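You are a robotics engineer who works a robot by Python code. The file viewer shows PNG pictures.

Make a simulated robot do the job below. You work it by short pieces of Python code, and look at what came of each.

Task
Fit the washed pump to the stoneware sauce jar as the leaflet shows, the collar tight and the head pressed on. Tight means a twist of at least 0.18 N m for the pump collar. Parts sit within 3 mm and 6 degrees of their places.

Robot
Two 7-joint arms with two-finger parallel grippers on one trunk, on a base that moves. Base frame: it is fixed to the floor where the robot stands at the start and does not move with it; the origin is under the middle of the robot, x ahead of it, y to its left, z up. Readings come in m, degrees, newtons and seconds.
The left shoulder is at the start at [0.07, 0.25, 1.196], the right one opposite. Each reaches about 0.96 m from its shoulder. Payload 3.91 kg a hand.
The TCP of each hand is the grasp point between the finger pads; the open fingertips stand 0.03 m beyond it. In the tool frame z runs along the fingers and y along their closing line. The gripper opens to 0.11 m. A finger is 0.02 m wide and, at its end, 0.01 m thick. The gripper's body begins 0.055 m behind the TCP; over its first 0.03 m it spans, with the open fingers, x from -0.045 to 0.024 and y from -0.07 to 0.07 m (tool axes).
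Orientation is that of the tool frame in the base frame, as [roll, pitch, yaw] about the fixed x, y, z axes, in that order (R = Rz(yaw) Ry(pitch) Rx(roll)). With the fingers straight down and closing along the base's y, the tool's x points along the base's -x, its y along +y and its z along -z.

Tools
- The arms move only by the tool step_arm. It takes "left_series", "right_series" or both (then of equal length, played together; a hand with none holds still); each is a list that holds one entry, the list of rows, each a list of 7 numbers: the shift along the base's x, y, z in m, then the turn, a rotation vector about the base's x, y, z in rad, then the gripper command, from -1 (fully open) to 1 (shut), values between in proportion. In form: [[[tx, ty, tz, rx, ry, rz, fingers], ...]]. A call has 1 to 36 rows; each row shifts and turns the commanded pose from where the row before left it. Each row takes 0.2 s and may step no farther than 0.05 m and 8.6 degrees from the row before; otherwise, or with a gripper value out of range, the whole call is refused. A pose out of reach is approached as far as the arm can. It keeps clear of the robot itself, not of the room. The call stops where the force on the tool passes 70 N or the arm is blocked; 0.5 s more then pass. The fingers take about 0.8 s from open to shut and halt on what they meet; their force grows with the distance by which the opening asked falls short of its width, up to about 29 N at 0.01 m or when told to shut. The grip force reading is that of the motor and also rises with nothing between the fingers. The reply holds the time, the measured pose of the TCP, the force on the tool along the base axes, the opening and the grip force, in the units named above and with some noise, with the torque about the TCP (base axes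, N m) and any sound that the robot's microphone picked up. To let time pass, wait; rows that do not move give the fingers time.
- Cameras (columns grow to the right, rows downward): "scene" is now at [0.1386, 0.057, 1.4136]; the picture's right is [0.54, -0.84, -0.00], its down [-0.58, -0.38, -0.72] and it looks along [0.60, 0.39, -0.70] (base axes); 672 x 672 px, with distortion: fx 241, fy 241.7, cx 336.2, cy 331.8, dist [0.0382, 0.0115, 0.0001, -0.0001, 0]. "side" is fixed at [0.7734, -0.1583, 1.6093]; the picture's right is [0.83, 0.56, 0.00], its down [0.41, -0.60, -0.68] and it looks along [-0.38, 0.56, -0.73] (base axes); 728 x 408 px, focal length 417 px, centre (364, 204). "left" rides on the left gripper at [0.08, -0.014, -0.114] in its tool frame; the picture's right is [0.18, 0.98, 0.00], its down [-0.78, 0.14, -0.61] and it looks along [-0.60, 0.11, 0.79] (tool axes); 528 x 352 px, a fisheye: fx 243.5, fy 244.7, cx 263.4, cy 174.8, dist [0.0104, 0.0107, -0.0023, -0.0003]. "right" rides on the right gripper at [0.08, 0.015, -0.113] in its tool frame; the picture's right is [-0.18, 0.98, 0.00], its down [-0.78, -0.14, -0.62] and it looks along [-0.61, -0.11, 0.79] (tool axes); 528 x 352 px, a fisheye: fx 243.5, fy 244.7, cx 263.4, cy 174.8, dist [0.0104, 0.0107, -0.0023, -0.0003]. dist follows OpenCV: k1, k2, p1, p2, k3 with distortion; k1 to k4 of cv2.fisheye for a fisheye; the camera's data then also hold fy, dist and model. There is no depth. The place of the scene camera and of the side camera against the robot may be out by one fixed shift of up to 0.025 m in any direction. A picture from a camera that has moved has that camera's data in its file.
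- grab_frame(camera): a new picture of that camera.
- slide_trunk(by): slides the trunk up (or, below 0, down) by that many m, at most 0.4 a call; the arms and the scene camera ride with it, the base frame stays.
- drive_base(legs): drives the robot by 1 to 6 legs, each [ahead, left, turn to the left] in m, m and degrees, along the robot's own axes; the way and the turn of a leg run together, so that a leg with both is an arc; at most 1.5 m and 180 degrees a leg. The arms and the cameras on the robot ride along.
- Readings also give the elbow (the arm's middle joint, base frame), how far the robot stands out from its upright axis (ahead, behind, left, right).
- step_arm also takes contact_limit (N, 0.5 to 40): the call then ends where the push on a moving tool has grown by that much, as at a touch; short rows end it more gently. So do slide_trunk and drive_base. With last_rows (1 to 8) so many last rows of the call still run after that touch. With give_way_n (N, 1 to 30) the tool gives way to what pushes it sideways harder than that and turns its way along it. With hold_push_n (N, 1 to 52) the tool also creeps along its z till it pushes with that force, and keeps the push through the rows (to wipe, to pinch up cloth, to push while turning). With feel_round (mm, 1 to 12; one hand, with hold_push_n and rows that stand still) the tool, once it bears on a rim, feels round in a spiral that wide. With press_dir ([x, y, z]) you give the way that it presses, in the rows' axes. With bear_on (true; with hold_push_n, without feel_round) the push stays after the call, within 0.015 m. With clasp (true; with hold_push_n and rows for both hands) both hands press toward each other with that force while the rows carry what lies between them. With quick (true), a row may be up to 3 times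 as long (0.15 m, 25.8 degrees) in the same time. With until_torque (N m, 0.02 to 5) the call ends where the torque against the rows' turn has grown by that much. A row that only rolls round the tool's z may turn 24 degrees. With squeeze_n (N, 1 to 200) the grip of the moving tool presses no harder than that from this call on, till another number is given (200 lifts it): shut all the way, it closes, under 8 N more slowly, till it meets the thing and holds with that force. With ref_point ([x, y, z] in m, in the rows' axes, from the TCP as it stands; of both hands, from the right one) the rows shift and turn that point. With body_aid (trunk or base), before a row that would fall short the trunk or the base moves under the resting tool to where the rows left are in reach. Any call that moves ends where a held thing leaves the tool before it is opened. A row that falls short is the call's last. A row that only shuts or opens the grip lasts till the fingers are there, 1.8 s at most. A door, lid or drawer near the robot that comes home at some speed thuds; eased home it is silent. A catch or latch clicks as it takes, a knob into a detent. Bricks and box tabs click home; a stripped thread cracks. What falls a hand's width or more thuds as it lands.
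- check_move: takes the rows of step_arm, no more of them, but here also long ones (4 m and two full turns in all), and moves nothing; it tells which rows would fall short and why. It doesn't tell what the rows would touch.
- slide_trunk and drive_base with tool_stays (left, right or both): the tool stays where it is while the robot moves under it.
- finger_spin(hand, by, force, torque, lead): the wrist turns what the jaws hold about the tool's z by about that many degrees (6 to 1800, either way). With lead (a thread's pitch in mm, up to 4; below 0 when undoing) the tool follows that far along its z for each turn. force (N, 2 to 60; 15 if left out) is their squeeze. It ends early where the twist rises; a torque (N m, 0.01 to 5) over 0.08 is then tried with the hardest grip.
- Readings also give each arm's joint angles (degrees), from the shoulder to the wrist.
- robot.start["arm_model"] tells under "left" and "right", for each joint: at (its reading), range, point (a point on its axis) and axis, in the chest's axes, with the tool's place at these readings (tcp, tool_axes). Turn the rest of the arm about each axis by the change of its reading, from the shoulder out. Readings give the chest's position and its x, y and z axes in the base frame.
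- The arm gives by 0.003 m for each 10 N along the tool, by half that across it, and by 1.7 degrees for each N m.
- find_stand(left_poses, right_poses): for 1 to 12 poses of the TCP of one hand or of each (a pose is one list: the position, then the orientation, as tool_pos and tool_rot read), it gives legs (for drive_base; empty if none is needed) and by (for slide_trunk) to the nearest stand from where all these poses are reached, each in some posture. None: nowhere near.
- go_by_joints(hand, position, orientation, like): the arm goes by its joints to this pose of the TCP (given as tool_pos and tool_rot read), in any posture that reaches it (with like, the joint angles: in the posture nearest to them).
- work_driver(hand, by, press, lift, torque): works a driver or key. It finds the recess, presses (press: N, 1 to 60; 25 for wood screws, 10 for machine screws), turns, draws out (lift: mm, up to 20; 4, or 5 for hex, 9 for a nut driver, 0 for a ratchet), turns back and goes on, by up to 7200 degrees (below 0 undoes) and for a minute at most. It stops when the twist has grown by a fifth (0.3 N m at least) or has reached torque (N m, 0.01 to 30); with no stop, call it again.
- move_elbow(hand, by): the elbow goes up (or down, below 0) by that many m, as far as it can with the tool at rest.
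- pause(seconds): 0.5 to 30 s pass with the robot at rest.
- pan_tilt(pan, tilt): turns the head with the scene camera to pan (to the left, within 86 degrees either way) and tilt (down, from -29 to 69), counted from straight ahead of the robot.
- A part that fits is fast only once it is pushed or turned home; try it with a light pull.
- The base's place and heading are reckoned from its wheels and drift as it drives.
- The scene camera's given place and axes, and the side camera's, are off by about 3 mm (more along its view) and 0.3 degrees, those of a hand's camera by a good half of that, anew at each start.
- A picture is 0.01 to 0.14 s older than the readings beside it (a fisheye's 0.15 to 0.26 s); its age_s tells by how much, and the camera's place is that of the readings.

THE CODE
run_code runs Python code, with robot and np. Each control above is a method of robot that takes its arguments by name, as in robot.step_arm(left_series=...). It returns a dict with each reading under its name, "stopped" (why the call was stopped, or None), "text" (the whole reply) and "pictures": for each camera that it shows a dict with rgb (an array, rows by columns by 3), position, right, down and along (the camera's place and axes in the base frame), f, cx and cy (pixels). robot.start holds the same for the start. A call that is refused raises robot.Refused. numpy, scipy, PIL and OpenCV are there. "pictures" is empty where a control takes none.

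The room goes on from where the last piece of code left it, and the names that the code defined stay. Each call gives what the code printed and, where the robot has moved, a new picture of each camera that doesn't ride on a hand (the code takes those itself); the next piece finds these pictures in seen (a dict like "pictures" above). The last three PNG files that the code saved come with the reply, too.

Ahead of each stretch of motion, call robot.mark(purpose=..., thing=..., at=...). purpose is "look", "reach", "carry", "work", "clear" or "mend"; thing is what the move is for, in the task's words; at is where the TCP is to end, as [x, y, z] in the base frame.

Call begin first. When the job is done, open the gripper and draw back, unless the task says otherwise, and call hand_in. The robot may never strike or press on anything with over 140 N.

Request:
begin()

```text
The code runs in /workdir/runs/start0.
t: 0.0
left_tool_pos: [0.3715, 0.434, 1.2311]
left_tool_rot: [-179.8, 0.0, -179.9]
left_force: [-0.3, 0.4, -0.6]
left_torque: [0.0, 0.0, 0.01]
left_gripper_width: 0.1099
left_grip_force: 0.1
left_joint angles: [13.1, 113.5, 11.4, 120.7, 122.8, -98.2, 32.8]
left_elbow: [0.0545, 0.6179, 1.3598]
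right_tool_pos: [0.5743, 0.0673, 1.2229]
right_tool_rot: [179.9, 0.0, 180.0]
right_force: [0.2, -0.6, 0.5]
right_torque: [0.02, 0.02, 0.0]
right_gripper_width: 0.11
right_grip_force: 0.1
right_joint angles: [103.7, 5.3, -75.3, 76.5, -79.9, 108.3, -105.5]
right_elbow: [0.454, -0.2671, 1.2966]
trunk travel left (down, up): [-0.631, 0.309]
robot x, y, heading: [-0.0036, 0.0027, -0.0]
stands out: [0.622, 0.29, 0.703, 0.342]
chest position: [0.0031, 0.0014, 1.195]
chest axes: [[1.0, 0.0, -0.0032], [0.0, 1.0, -0.0018], [0.0032, 0.0018, 1.0]]
head pan, tilt: [32.9, 43.8]
at 0 s; pictures: scene, side
```

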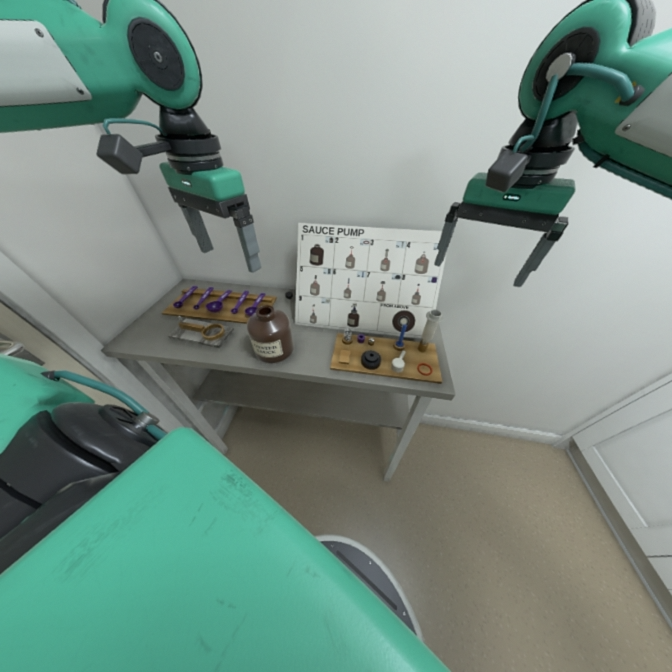

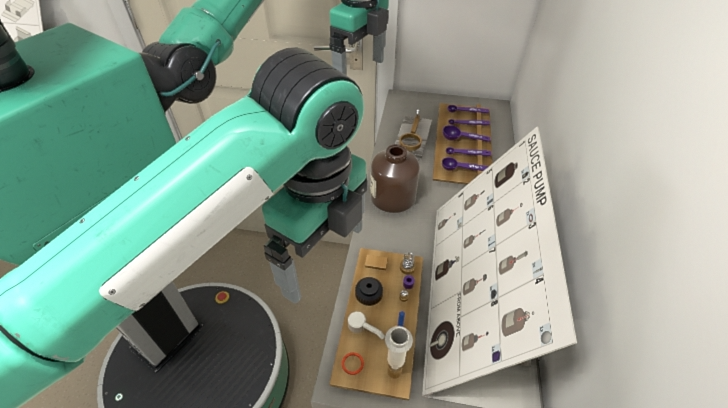

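```python
from PIL import Image
import cv2, os
print(robot.start.keys())
print(robot.start['arm_model'])
P={}
for c in ['scene','side','left','right']:
    r=robot.grab_frame(camera=c)
    p=r['pictures'][c]; P[c]=p
    print(c,{k:(v if k!='rgb' else v.shape) for k,v in p.items()})
    Image.fromarray(p['rgb']).save(f'{c}0.png')
def crop(p,box,s,name):
    im=Image.fromarray(p['rgb'] if isinstance(p,dict) else p).crop(box)
    im=im.resize((int(im.width*s),int(im.height*s)),Image.LANCZOS); im.save(name)
crop(P['scene'],(285,215,455,395),6,'a.png')
crop(P['left'],(0,0,528,352),2,'b.png')
crop(P['right'],(0,0,528,352),2,'c.png')
print(os.getcwd())
```

```text
dict_keys(['stopped', 'text', 't', 'left_tool_pos', 'left_tool_rot', 'left_force', 'left_torque', 'left_gripper_width', 'left_grip_force', 'left_joint angles', 'left_elbow', 'right_tool_pos', 'right_tool_rot', 'right_force', 'right_torque', 'right_gripper_width', 'right_grip_force', 'right_joint angles', 'right_elbow', 'trunk travel left (down, up)', 'robot x, y, heading', 'stands out', 'chest position', 'chest axes', 'head pan, tilt', 'pictures', 'arm_model'])
{'left': {'at': [13.06, 113.51, 11.41, 120.74, 122.78, -98.18, 32.83], 'range': [[-66.0, 170.0], [-23.0, 147.0], [-147.0, 147.0], [2.0, 144.0], [-164.0, 164.0], [-115.0, 115.0], [-172.0, 172.0]], 'point': [[0.0662, 0.1722, 0.0009], [0.0662, 0.2478, 0.001], [0.0552, 0.3577, 0.0478], [0.0479, 0.6127, 0.165], [0.1541, 0.5641, 0.193], [0.3632, 0.429, 0.2296], [0.3635, 0.4292, 0.1746]], 'axis': [[0.0, -1.0, -0.0018], [0.9734, -0.0004, 0.229], [0.0914, -0.9163, -0.39], [0.3985, 0.3926, -0.8289], [-0.8311, 0.5368, -0.1453], [-0.5419, -0.8404, -0.0053], [-0.0055, -0.0028, 1.0]], 'slides': [False, False, False, False, False, False, False], 'tcp': [0.3642, 0.4296, 0.0396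], 'tool_axes': [[-1.0, -0.0003, -0.0055], [-0.0003, 1.0, 0.0028], [0.0055, 0.0028, -1.0]]}, 'right': {'at': [103.73, 5.34, -75.35, 76.49, -79.95, 108.27, -105.48], 'range': [[-66.0, 170.0], [-23.0, 147.0], [-147.0, 147.0], [2.0, 144.0], [-164.0, 164.0], [-115.0, 115.0], [-172.0, 172.0]], 'point': [[0.0662, -0.1766, 0.0002], [0.0662, -0.2522, 0.0001], [0.1822, -0.2634, 0.0288], [0.4533, -0.2704, 0.1012], [0.5018, -0.1685, 0.1422], [0.5651, 0.0616, 0.222], [0.5654, 0.0617, 0.167]], 'axis': [[0.0, -1.0, -0.0018], [0.2405, 0.0018, -0.9706], [0.9664, -0.0936, 0.2393], [-0.2556, -0.2536, 0.9329], [0.2517, 0.9143, 0.3175], [-0.9637, 0.2669, -0.0044], [0.0054, 0.0029, -1.0]], 'slides': [False, False, False, False, False, False, False], 'tcp': [0.5661, 0.0621, 0.032], 'tool_axes': [[-1.0, -0.0001, -0.0054], [-0.0001, 1.0, 0.0029], [0.0054, 0.0029, -1.0]]}}
scene {'position': array([0.1386, 0.057 , 1.4136]), 'right': array([ 5.430e-01, -8.397e-01, -2.000e-04]), 'down': array([-0.584 , -0.3775, -0.7187]), 'along': array([ 0.6034,  0.3904, -0.6954]), 'f': 241.0, 'cx': 336.2, 'cy': 331.8, 'fy': 241.7, 'dist': array([ 0.0382,  0.0115,  0.0001, -0.0001,  0.    ]), 'model': 'radial', 'age_s': 0.021, 'rgb': (672, 672, 3)}
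side {'position': array([ 0.7734, -0.1583,  1.6093]), 'right': array([0.827 , 0.5622, 0.    ]), 'down': array([ 0.4107, -0.604 , -0.683 ]), 'along': array([-0.384 ,  0.5648, -0.7304]), 'f': 417.1, 'cx': 364.0, 'cy': 204.0, 'age_s': 0.095, 'rgb': (408, 728, 3)}
left {'position': array([0.2927, 0.4205, 1.344 ]), 'right': array([-0.1789,  0.9838, -0.0016]), 'down': array([0.7755, 0.142 , 0.6151]), 'along': array([ 0.6055,  0.1088, -0.7884]), 'f': 243.5, 'cx': 263.4, 'cy': 174.8, 'fy': 244.7, 'dist': array([ 0.0104,  0.0107, -0.0023, -0.0003]), 'model': 'fisheye', 'age_s': 0.178, 'rgb': (352, 528, 3)}
right {'position': array([0.4945, 0.0817, 1.336 ]), 'right': array([ 1.78e-01,  9.84e-01, -7.00e-04]), 'down': array([ 0.7764, -0.14  ,  0.6145]), 'along': array([ 0.6046, -0.1099, -0.7889]), 'f': 243.5, 'cx': 263.4, 'cy': 174.8, 'fy': 244.7, 'dist': array([ 0.0104,  0.0107, -0.0023, -0.0003]), 'model': 'fisheye', 'age_s': 0.251, 'rgb': (352, 528, 3)}
/workdir/runs/start0
at 0 s; pictures: a.png, b.png, c.png
```

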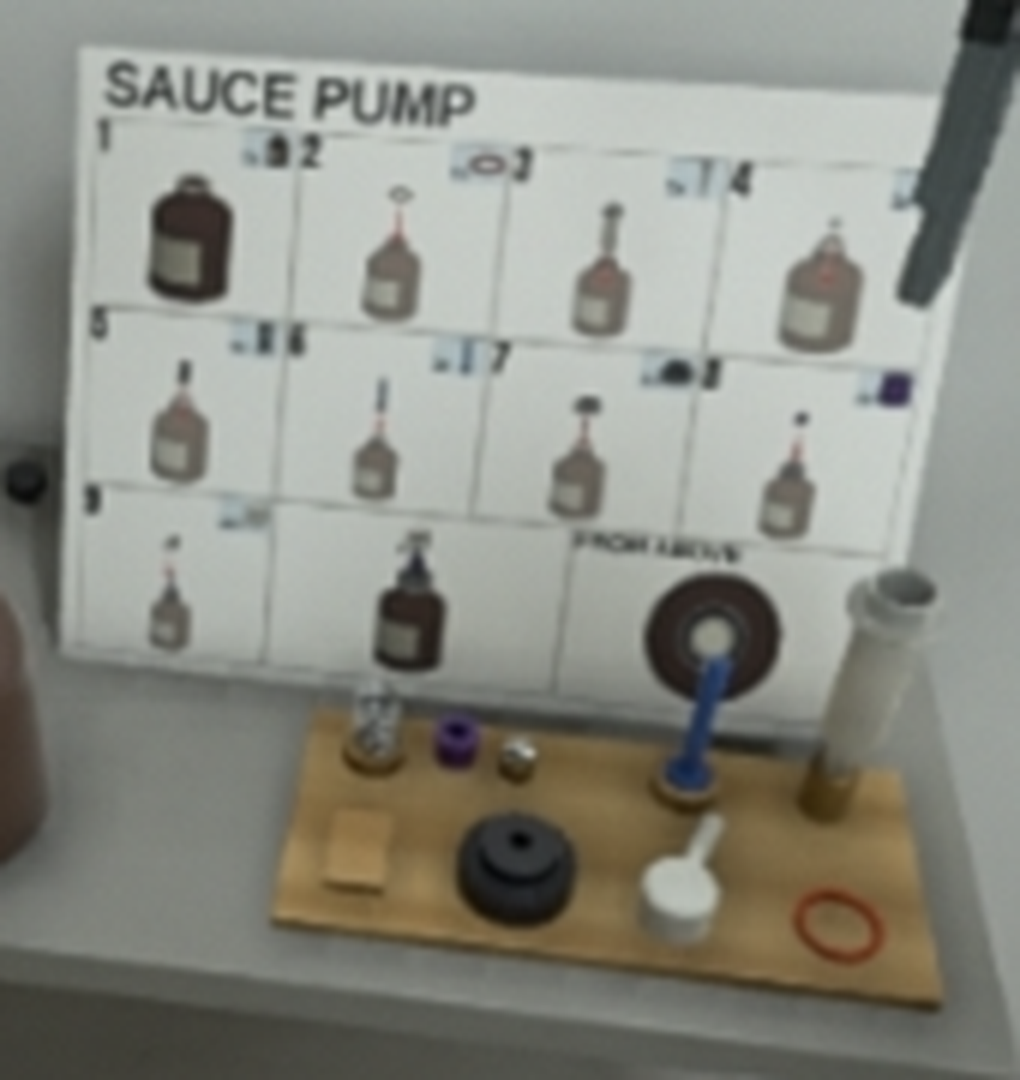

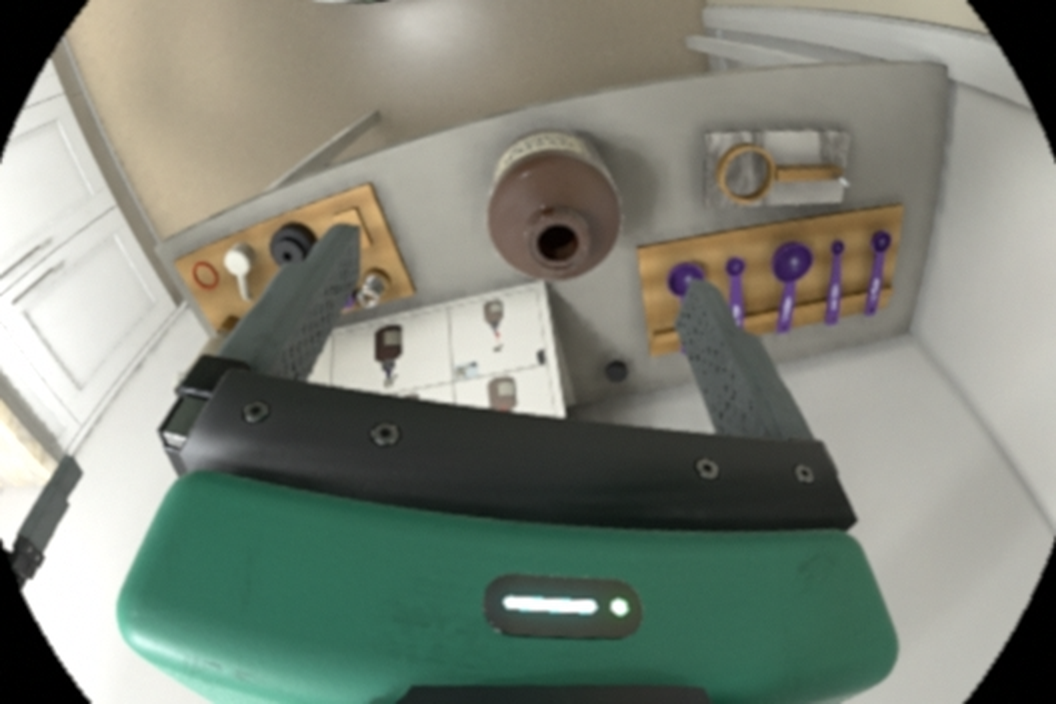

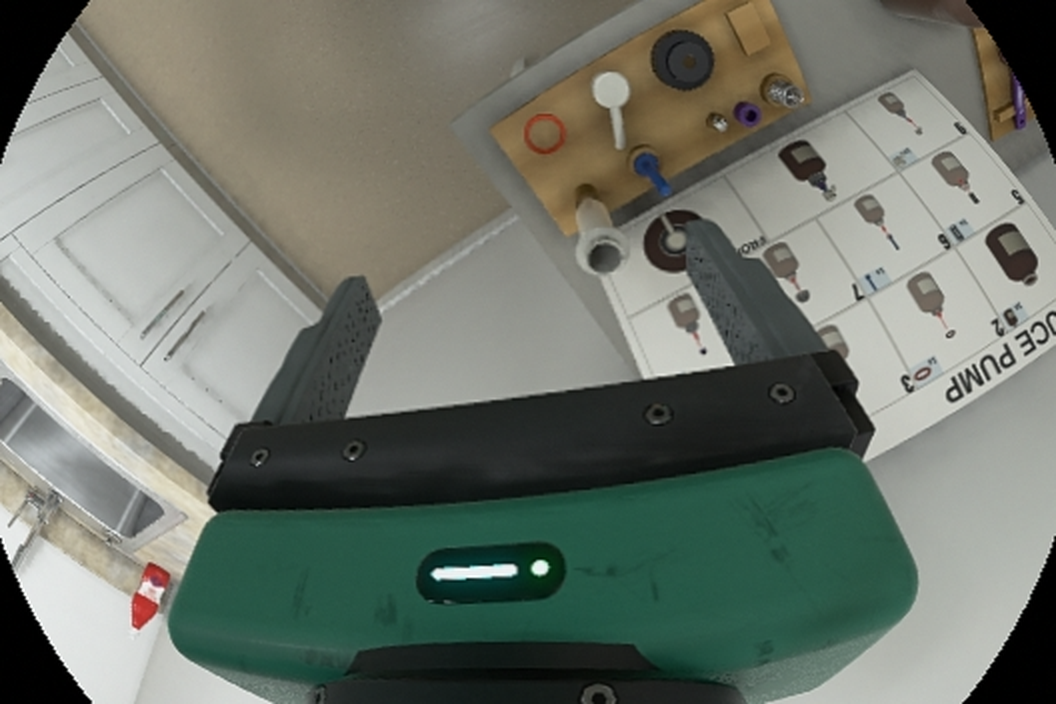

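```python
def avg(c,n=8):
    ps=[robot.grab_frame(camera=c)['pictures'][c] for _ in range(n)]
    p=dict(ps[-1]); p['rgb']=np.mean([q['rgb'].astype(float) for q in ps],0).round().astype(np.uint8)
    return p
for c in ['scene','side','left','right']: P[c]=avg(c,10)
P0=dict(P)
im=P['side']['rgb']
src=np.float32([[538,127],[577,344],[423,395],[437,210]])
W,H=1400,1050
M=cv2.getPerspectiveTransform(src,np.float32([[0,0],[W,0],[W,H],[0,H]]))
Image.fromarray(cv2.warpPerspective(im,M,(W,H),flags=cv2.INTER_CUBIC)).save('a.png')
crop(P['side'],(320,235,440,405),7,'b.png')
crop(P['right'],(230,0,420,150),7,'c.png')
```

```text
at 0 s; pictures: a.png, b.png, c.png
```

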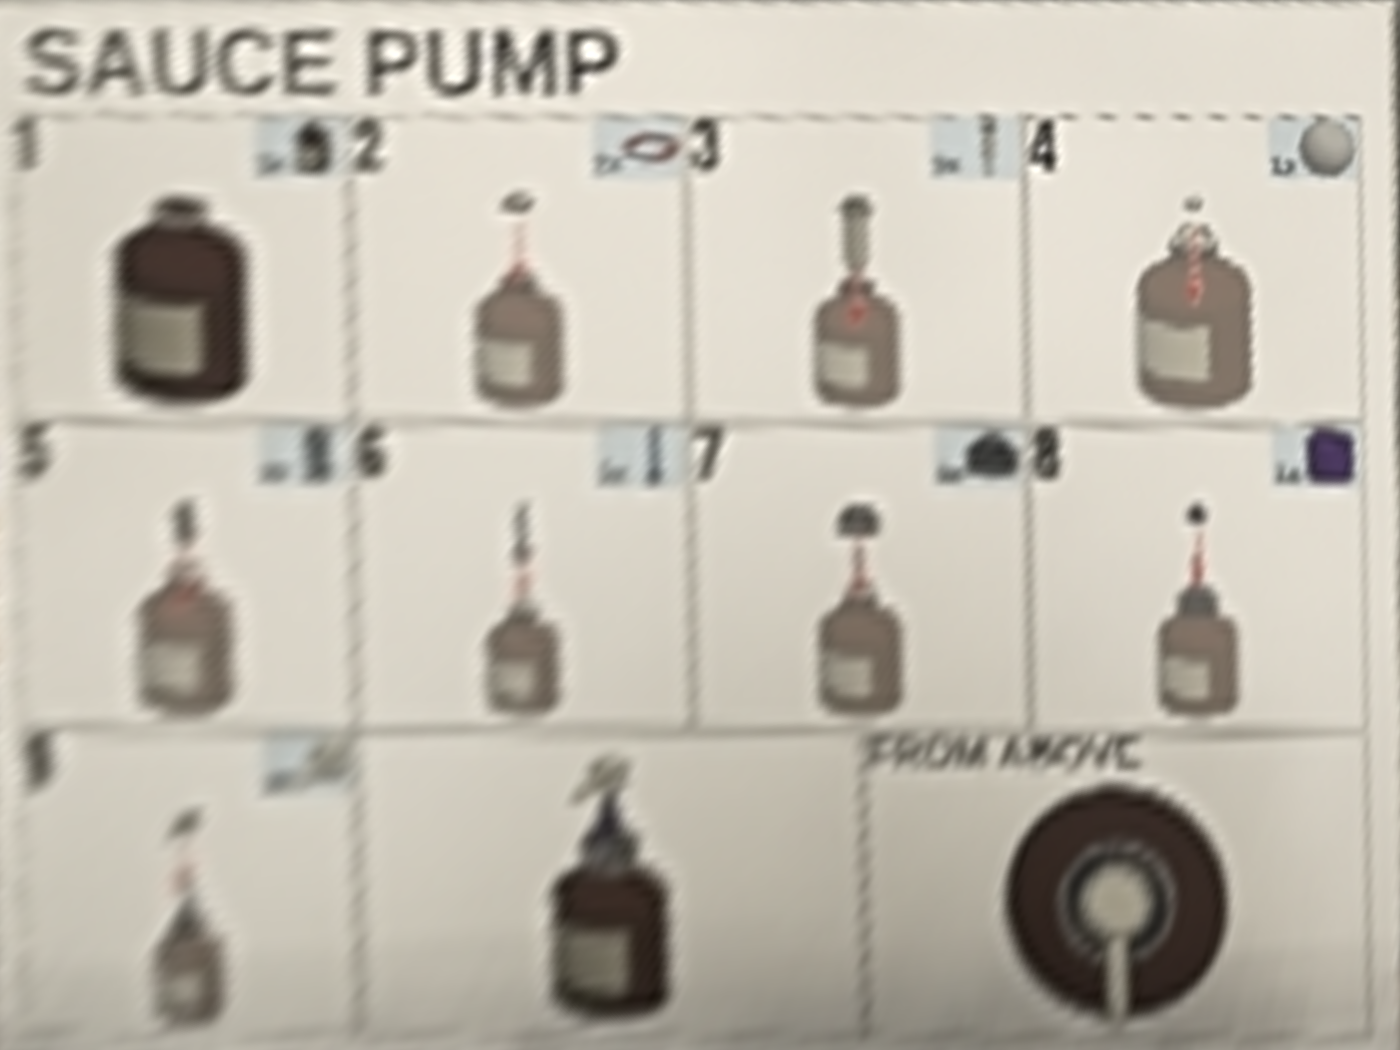

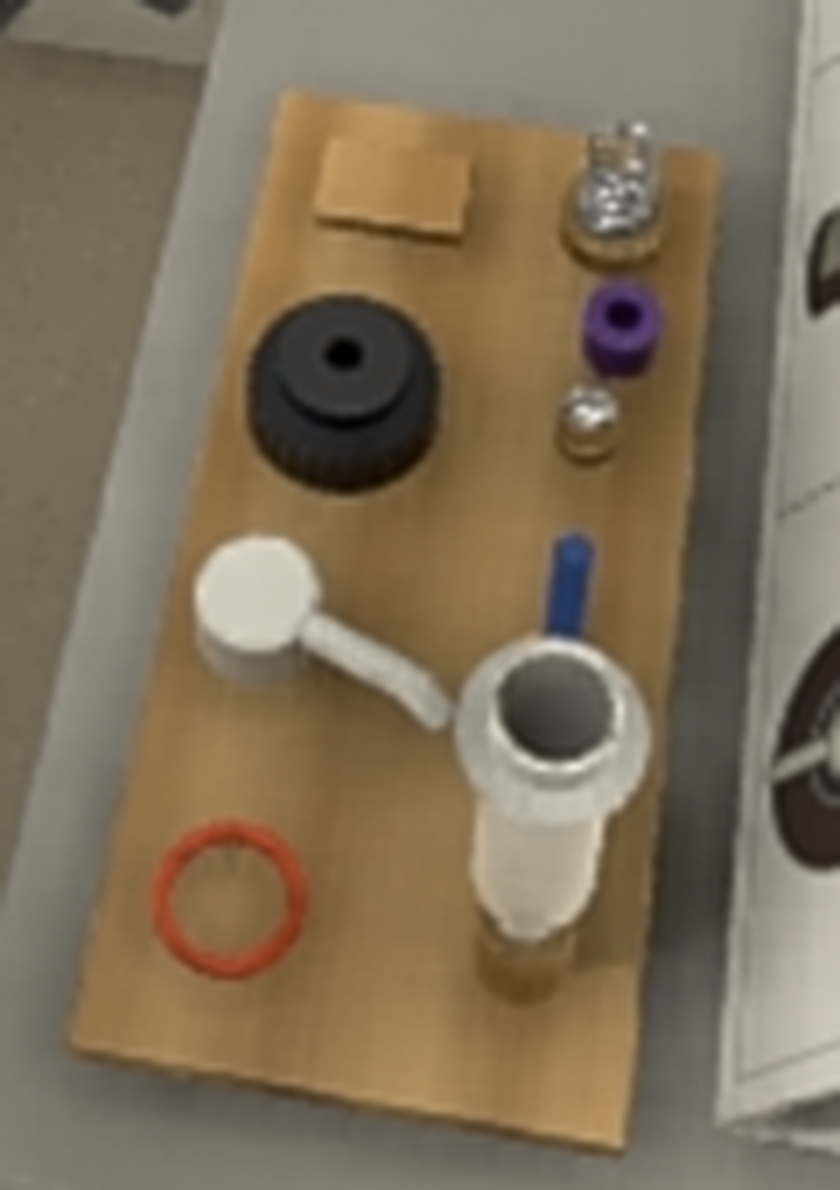

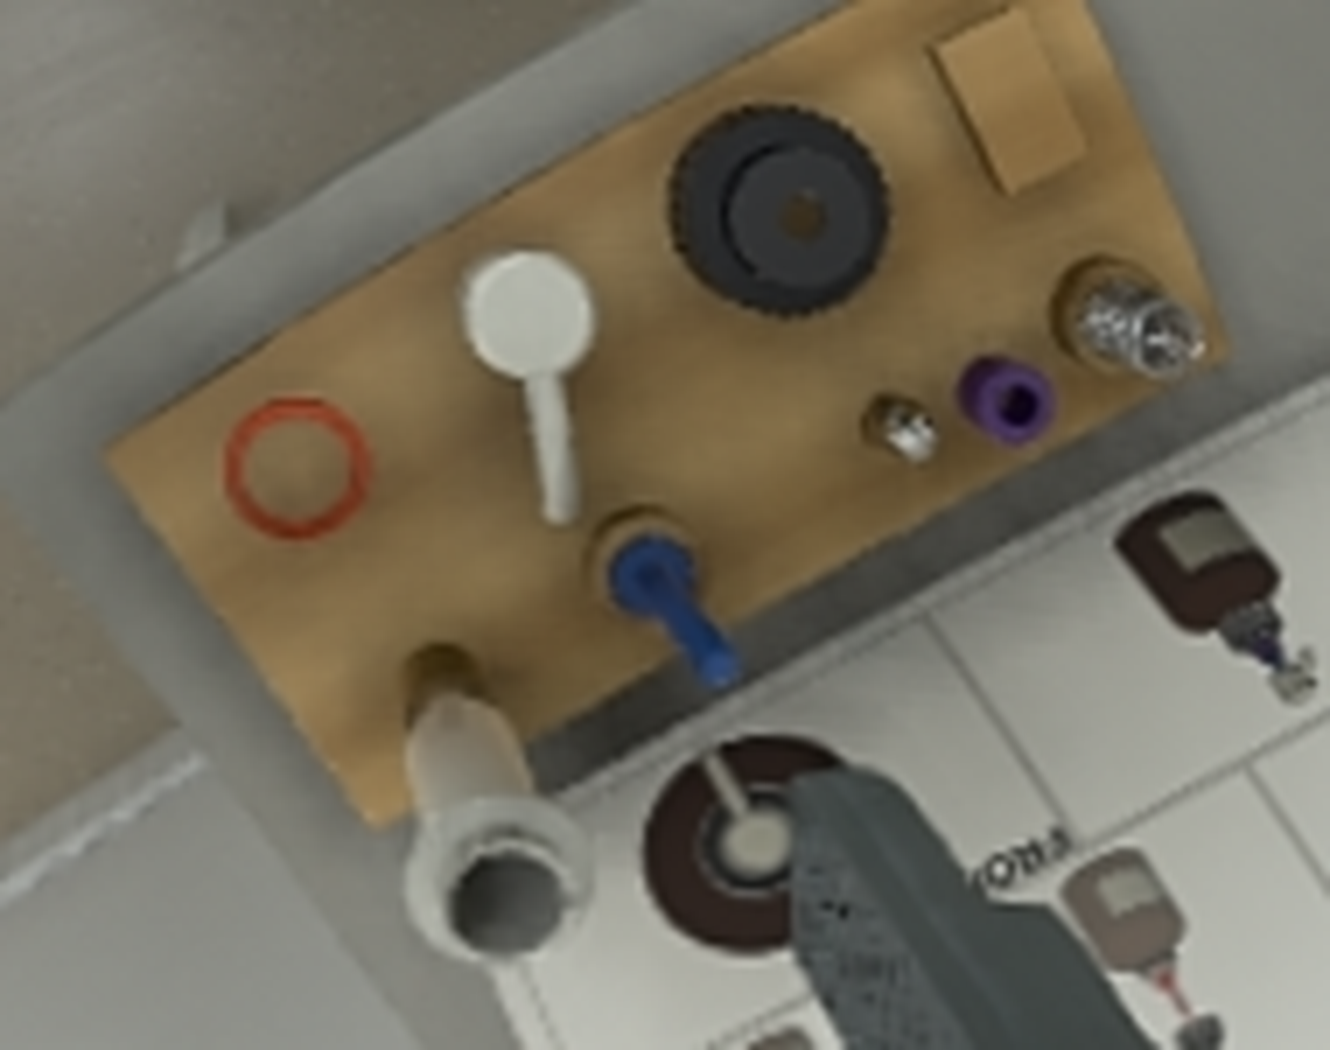

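```python
from scipy.spatial.transform import Rotation as Rot
from scipy.optimize import least_squares
from PIL import ImageDraw
def Kof(p): return np.array([[p['f'],0,p['cx']],[0,p.get('fy',p['f']),p['cy']],[0,0,1.]])
def Rof(p):
    R=np.array([p['right'],p['down'],p['along']]).T
    u,s,vt=np.linalg.svd(R); return u@vt
def ray(p,uv):
    uv=np.array(uv,float).reshape(-1,1,2); K=Kof(p)
    m=p.get('model')
    if m=='fisheye': n=cv2.fisheye.undistortPoints(uv,K,np.array(p['dist'],float))
    elif m=='radial': n=cv2.undistortPointsIter(uv,K,np.array(p['dist'],float),None,None,(3,100,1e-10))
    else: n=cv2.undistortPoints(uv,K,None)
    n=n.reshape(-1,2); d=np.c_[n,np.ones(len(n))]@Rof(p).T
    d/=np.linalg.norm(d,axis=1)[:,None]
    return d if len(d)>1 else d[0]
def proj(p,X):
    X=np.array(X,float); one=X.ndim==1; X=X.reshape(-1,3)
    c=(X-p['position'])@Rof(p); K=Kof(p); m=p.get('model')
    if m=='fisheye':
        r=np.hypot(c[:,0],c[:,1]); th=np.arctan2(r,c[:,2]); k=p['dist']
        td=th*(1+k[0]*th**2+k[1]*th**4+k[2]*th**6+k[3]*th**8); n=c[:,:2]*(td/np.maximum(r,1e-12))[:,None]
    else:
        n=c[:,:2]/c[:,2:]
        if m=='radial':
            k1,k2,p1,p2,k3=p['dist']; x,y=n.T; r2=x*x+y*y; f=1+k1*r2+k2*r2**2+k3*r2**3
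            n=np.c_[x*f+2*p1*x*y+p2*(r2+2*x*x), y*f+p1*(r2+2*y*y)+2*p2*x*y]
    uv=n*[K[0,0],K[1,1]]+[K[0,2],K[1,2]]
    return uv[0] if one else uv
def onz(p,uv,z):
    d=ray(p,uv); o=p['position']
    if d.ndim==1: return o+d*(z-o[2])/d[2]
    return o+d*((z-o[2])/d[:,2])[:,None]
def tri(obs):
    A=np.zeros((3,3));b=np.zeros(3)
    for p,uv in obs:
        d=ray(p,uv);M=np.eye(3)-np.outer(d,d);A+=M;b+=M@p['position']
    X=np.linalg.solve(A,b)
    return X,[np.round(proj(p,X)-uv,1) for p,uv in obs]
def zoom(p,box,s,name,grid=10,pts=None,lines=None,gamma=1):
    a=p['rgb'] if isinstance(p,dict) else p
    if gamma!=1: a=(255*(a/255.)**gamma).astype(np.uint8)
    im=Image.fromarray(a).crop(box); im=im.resize((int(im.width*s),int(im.height*s)),Image.BICUBIC)
    d=ImageDraw.Draw(im)
    f=lambda u,v:((u-box[0]+.5)*s,(v-box[1]+.5)*s)
    if grid:
        for u in range((box[0]//grid+1)*grid,box[2],grid):
            x=f(u,0)[0]; d.line([x,0,x,8],fill=(255,255,0)); d.text((x+2,8),str(u),fill=(255,255,0))
            for v in range((box[1]//grid+1)*grid,box[3],grid):
                x,y=f(u,v); d.rectangle([x-1,y-1,x+1,y+1],fill=(0,255,255))
        for v in range((box[1]//grid+1)*grid,box[3],grid):
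            y=f(0,v)[1]; d.line([0,y,8,y],fill=(255,255,0)); d.text((10,y-5),str(v),fill=(255,255,0))
    if pts is not None:
        for q in pts:
            x,y=f(*q); d.ellipse([x-2,y-2,x+2,y+2],fill=(255,0,255))
    if lines is not None:
        cols=[(0,255,0),(255,0,255),(0,200,255),(255,255,0),(255,80,0)]
        for i,L in enumerate(lines):
            d.line([f(*q) for q in L],fill=cols[i%5],width=1)
    if name: im.save(name)
    return im
zoom(P['left'],(230,55,325,150),10,'a.png')
zoom(P['side'],(355,130,440,220),10,'b.png')
zoom(P['scene'],(235,295,305,370),13,'c.png')
```

```text
at 0 s; pictures: a.png, b.png, c.png
```

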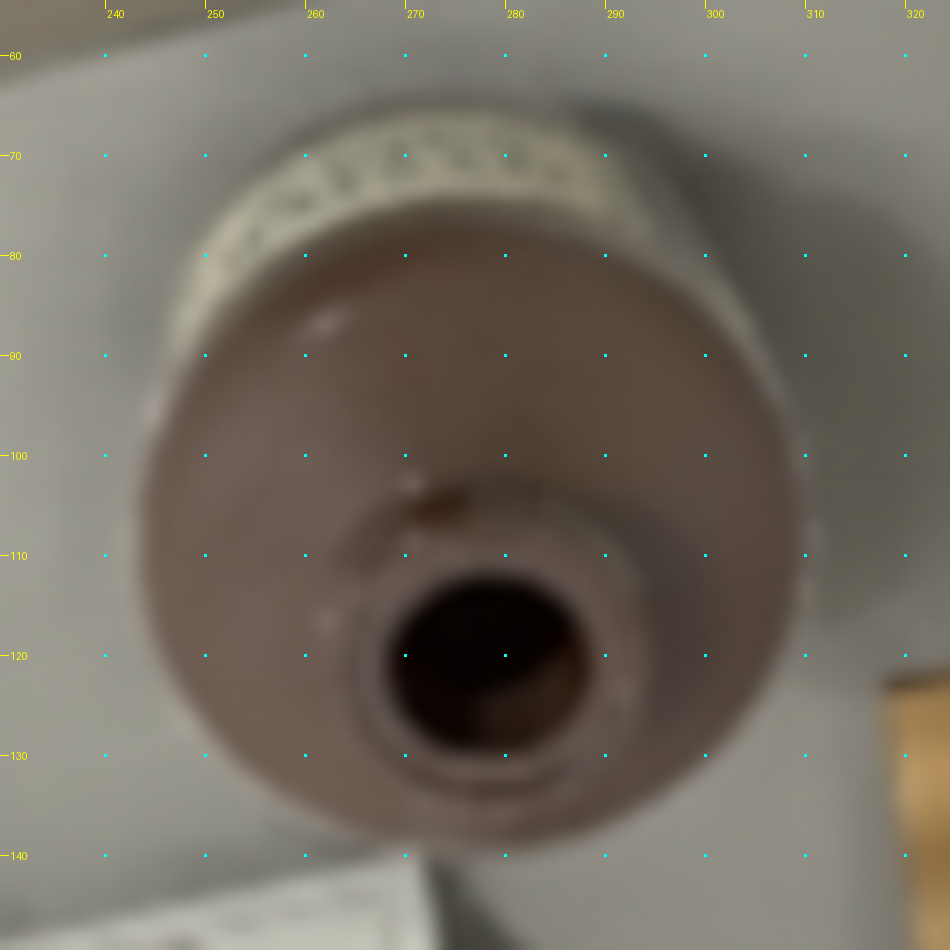

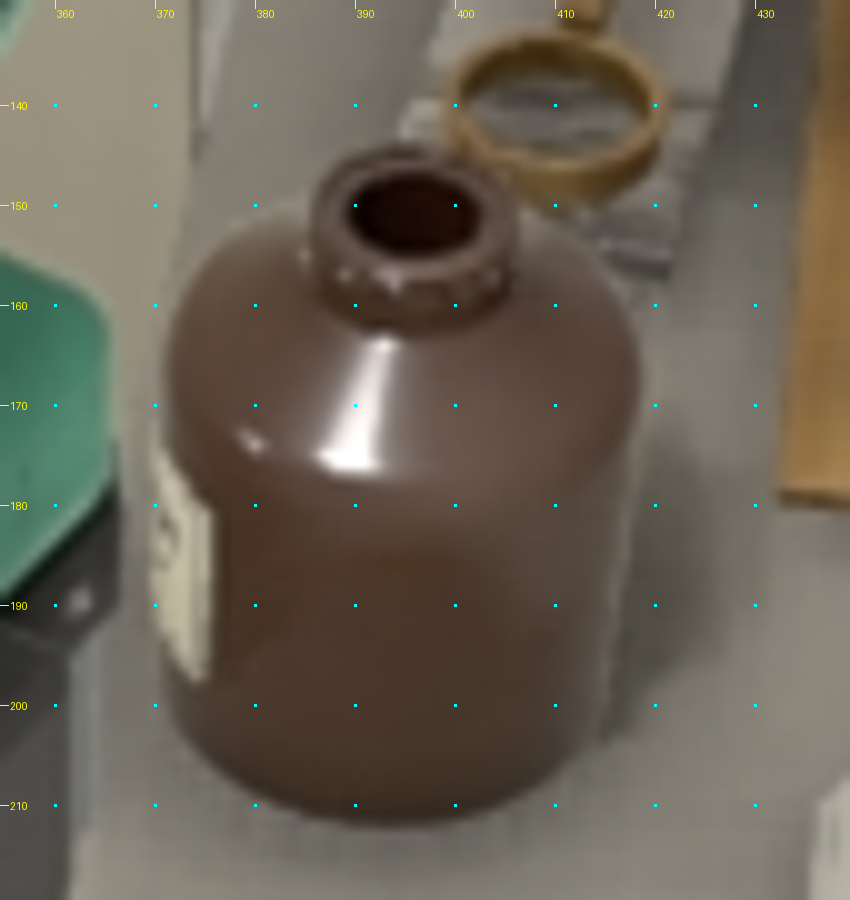

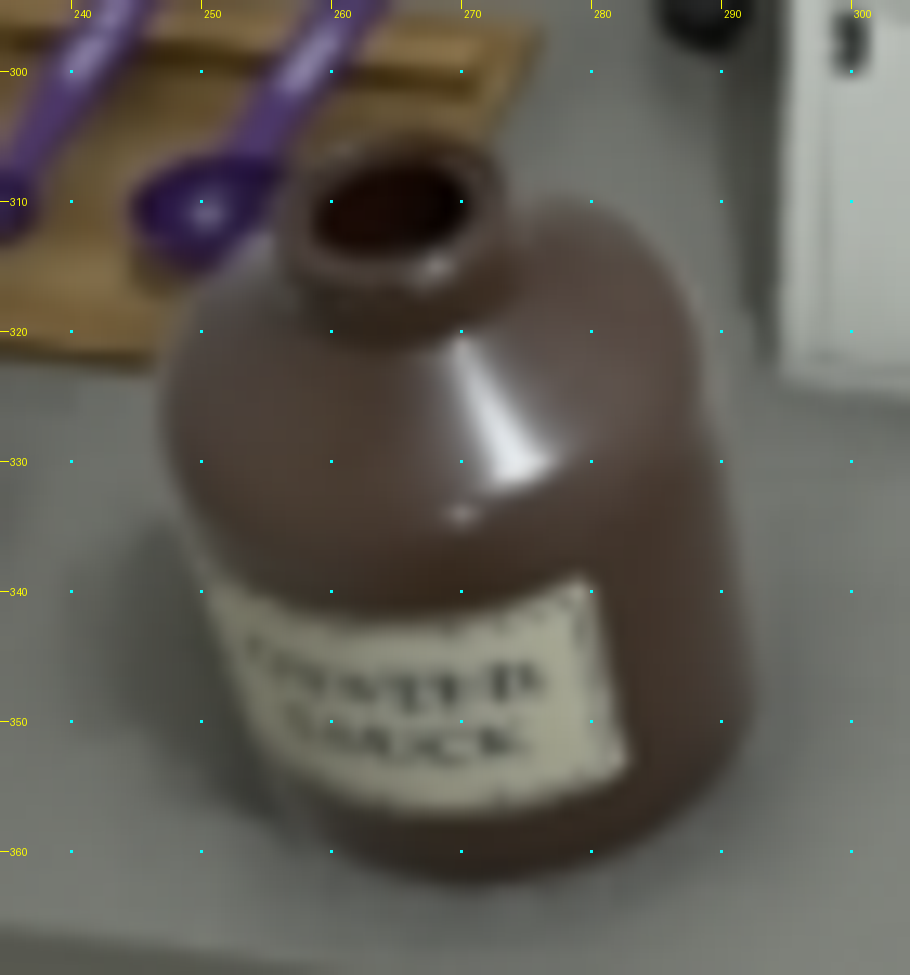

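```python
zoom(P['right'],(235,0,415,145),8,'a.png')
zoom(P['side'],(322,240,432,405),8,'b.png')
zoom(P['scene'],(322,300,452,390),11,'c.png')
```

```text
at 0 s; pictures: a.png, b.png, c.png
```

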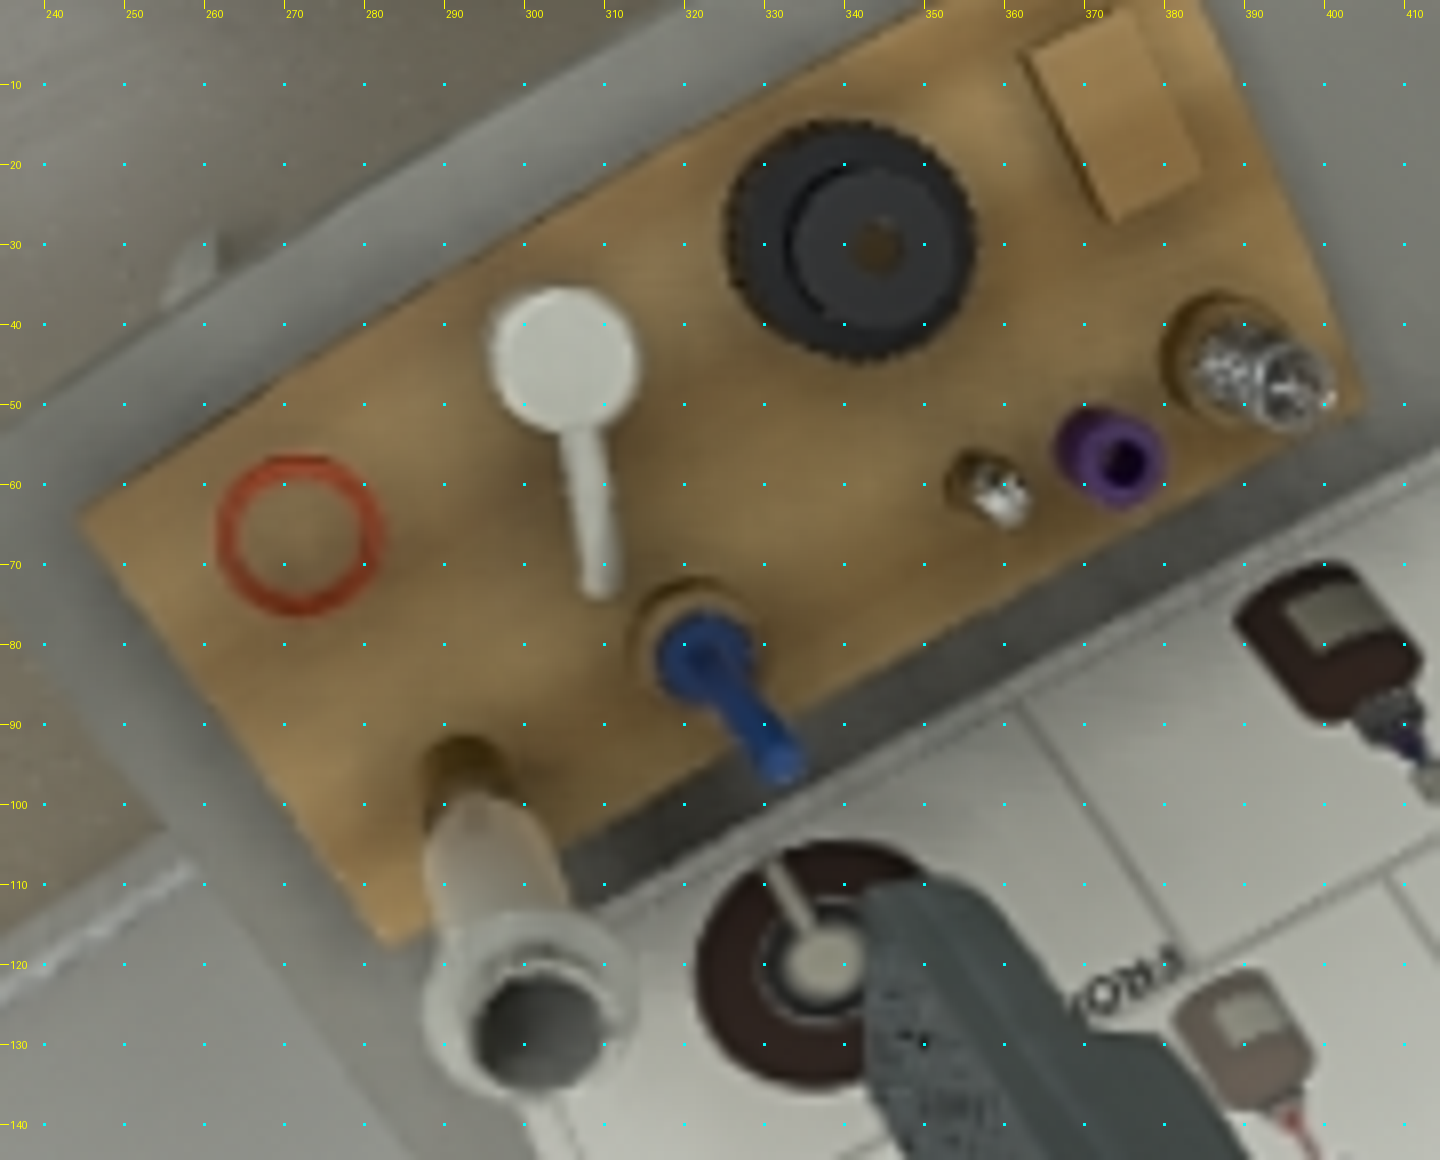

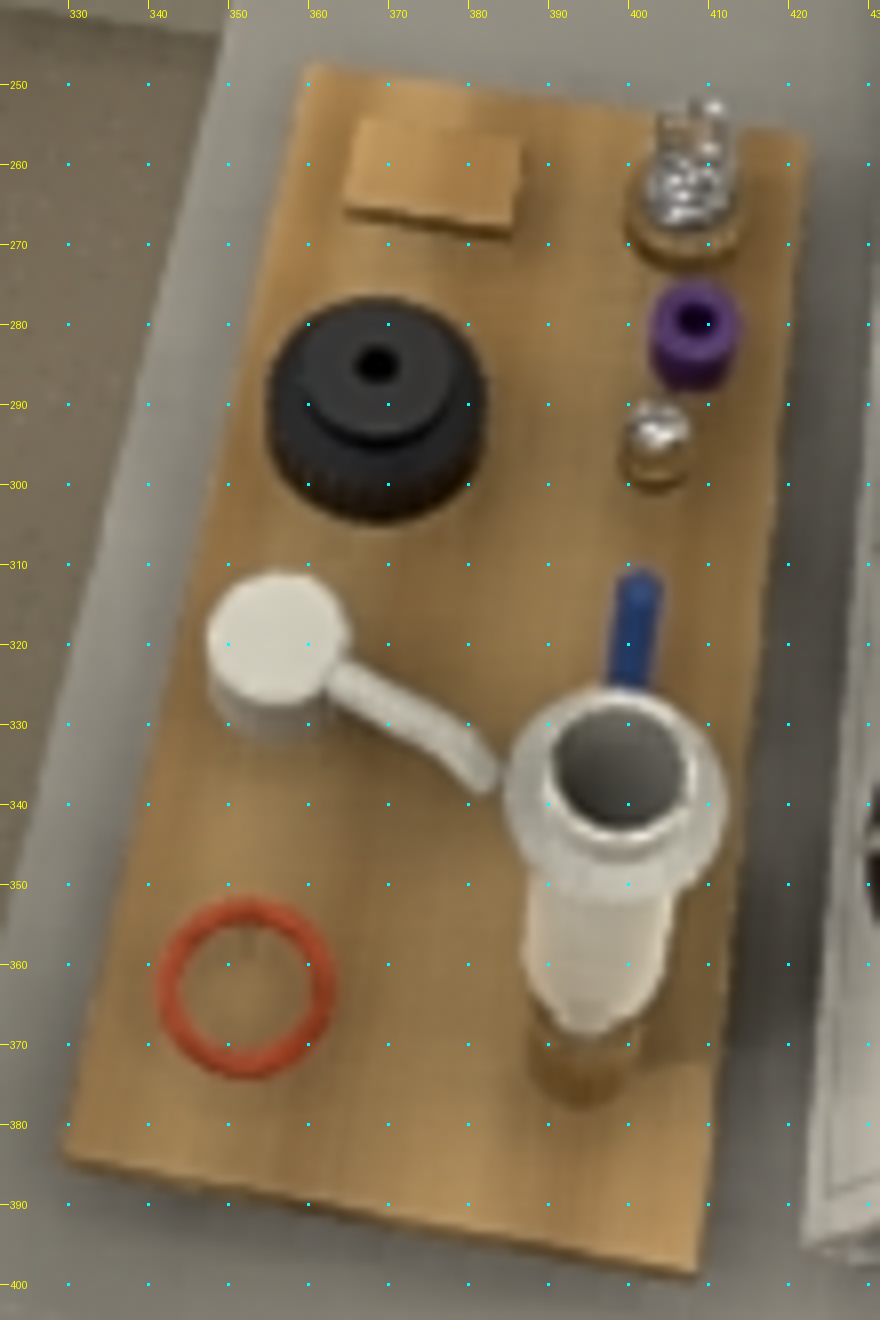

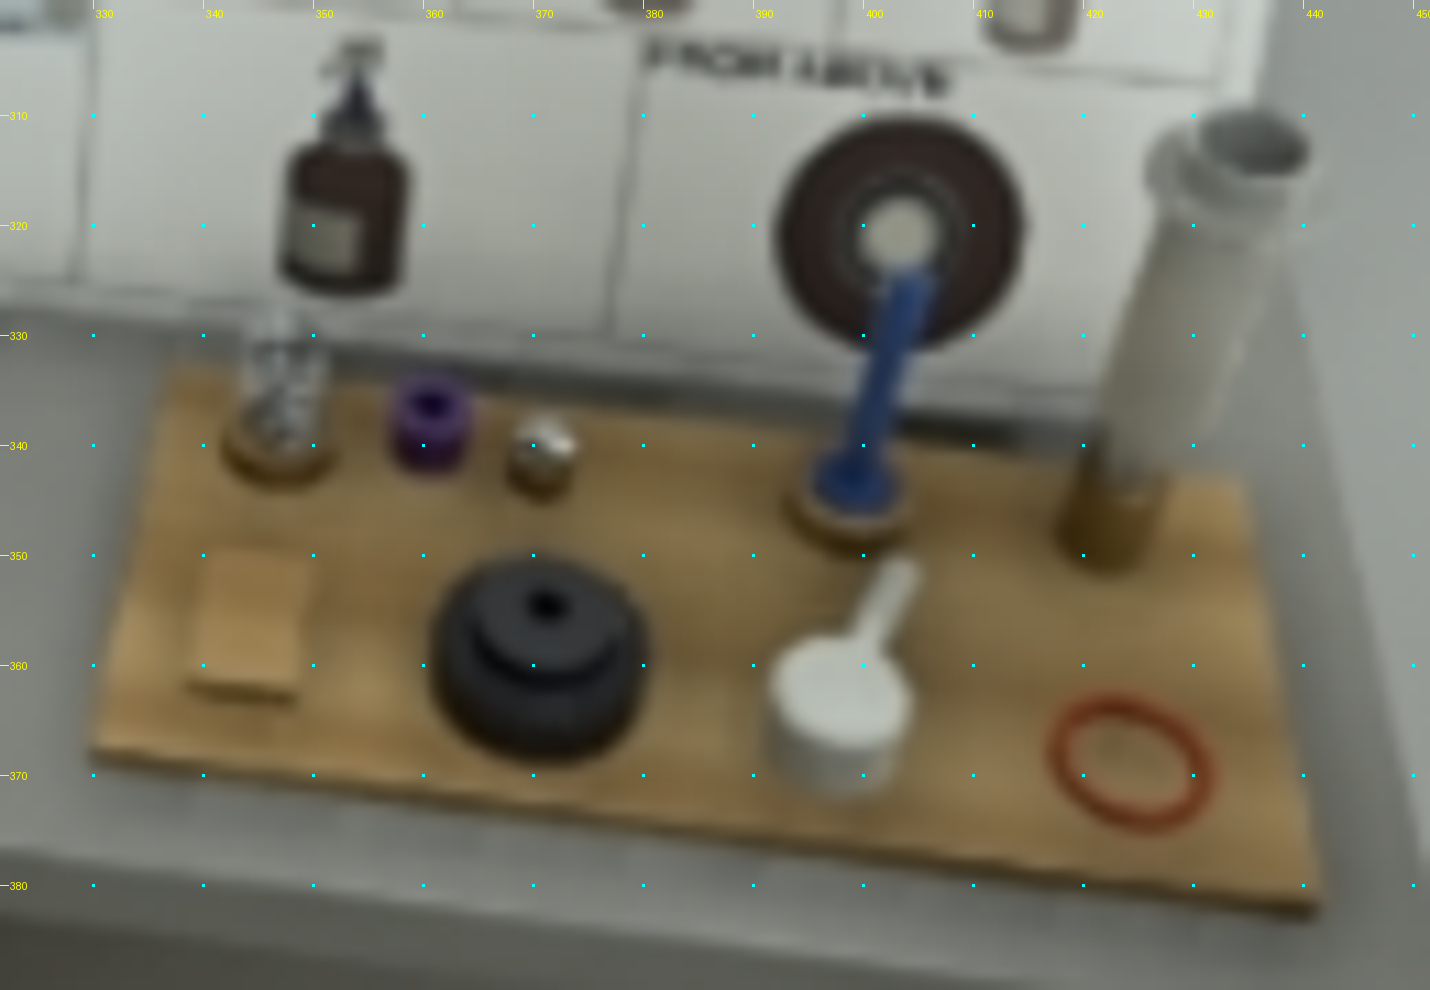

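```python
zoom(P['left'],(75,80,220,180),10,'a.png')
zoom(P['side'],(360,80,600,260),5,'b.png',grid=20)
zoom(P['scene'],(90,210,470,410),4,'c.png',grid=20)
```

```text
at 0 s; pictures: a.png, b.png, c.png
```

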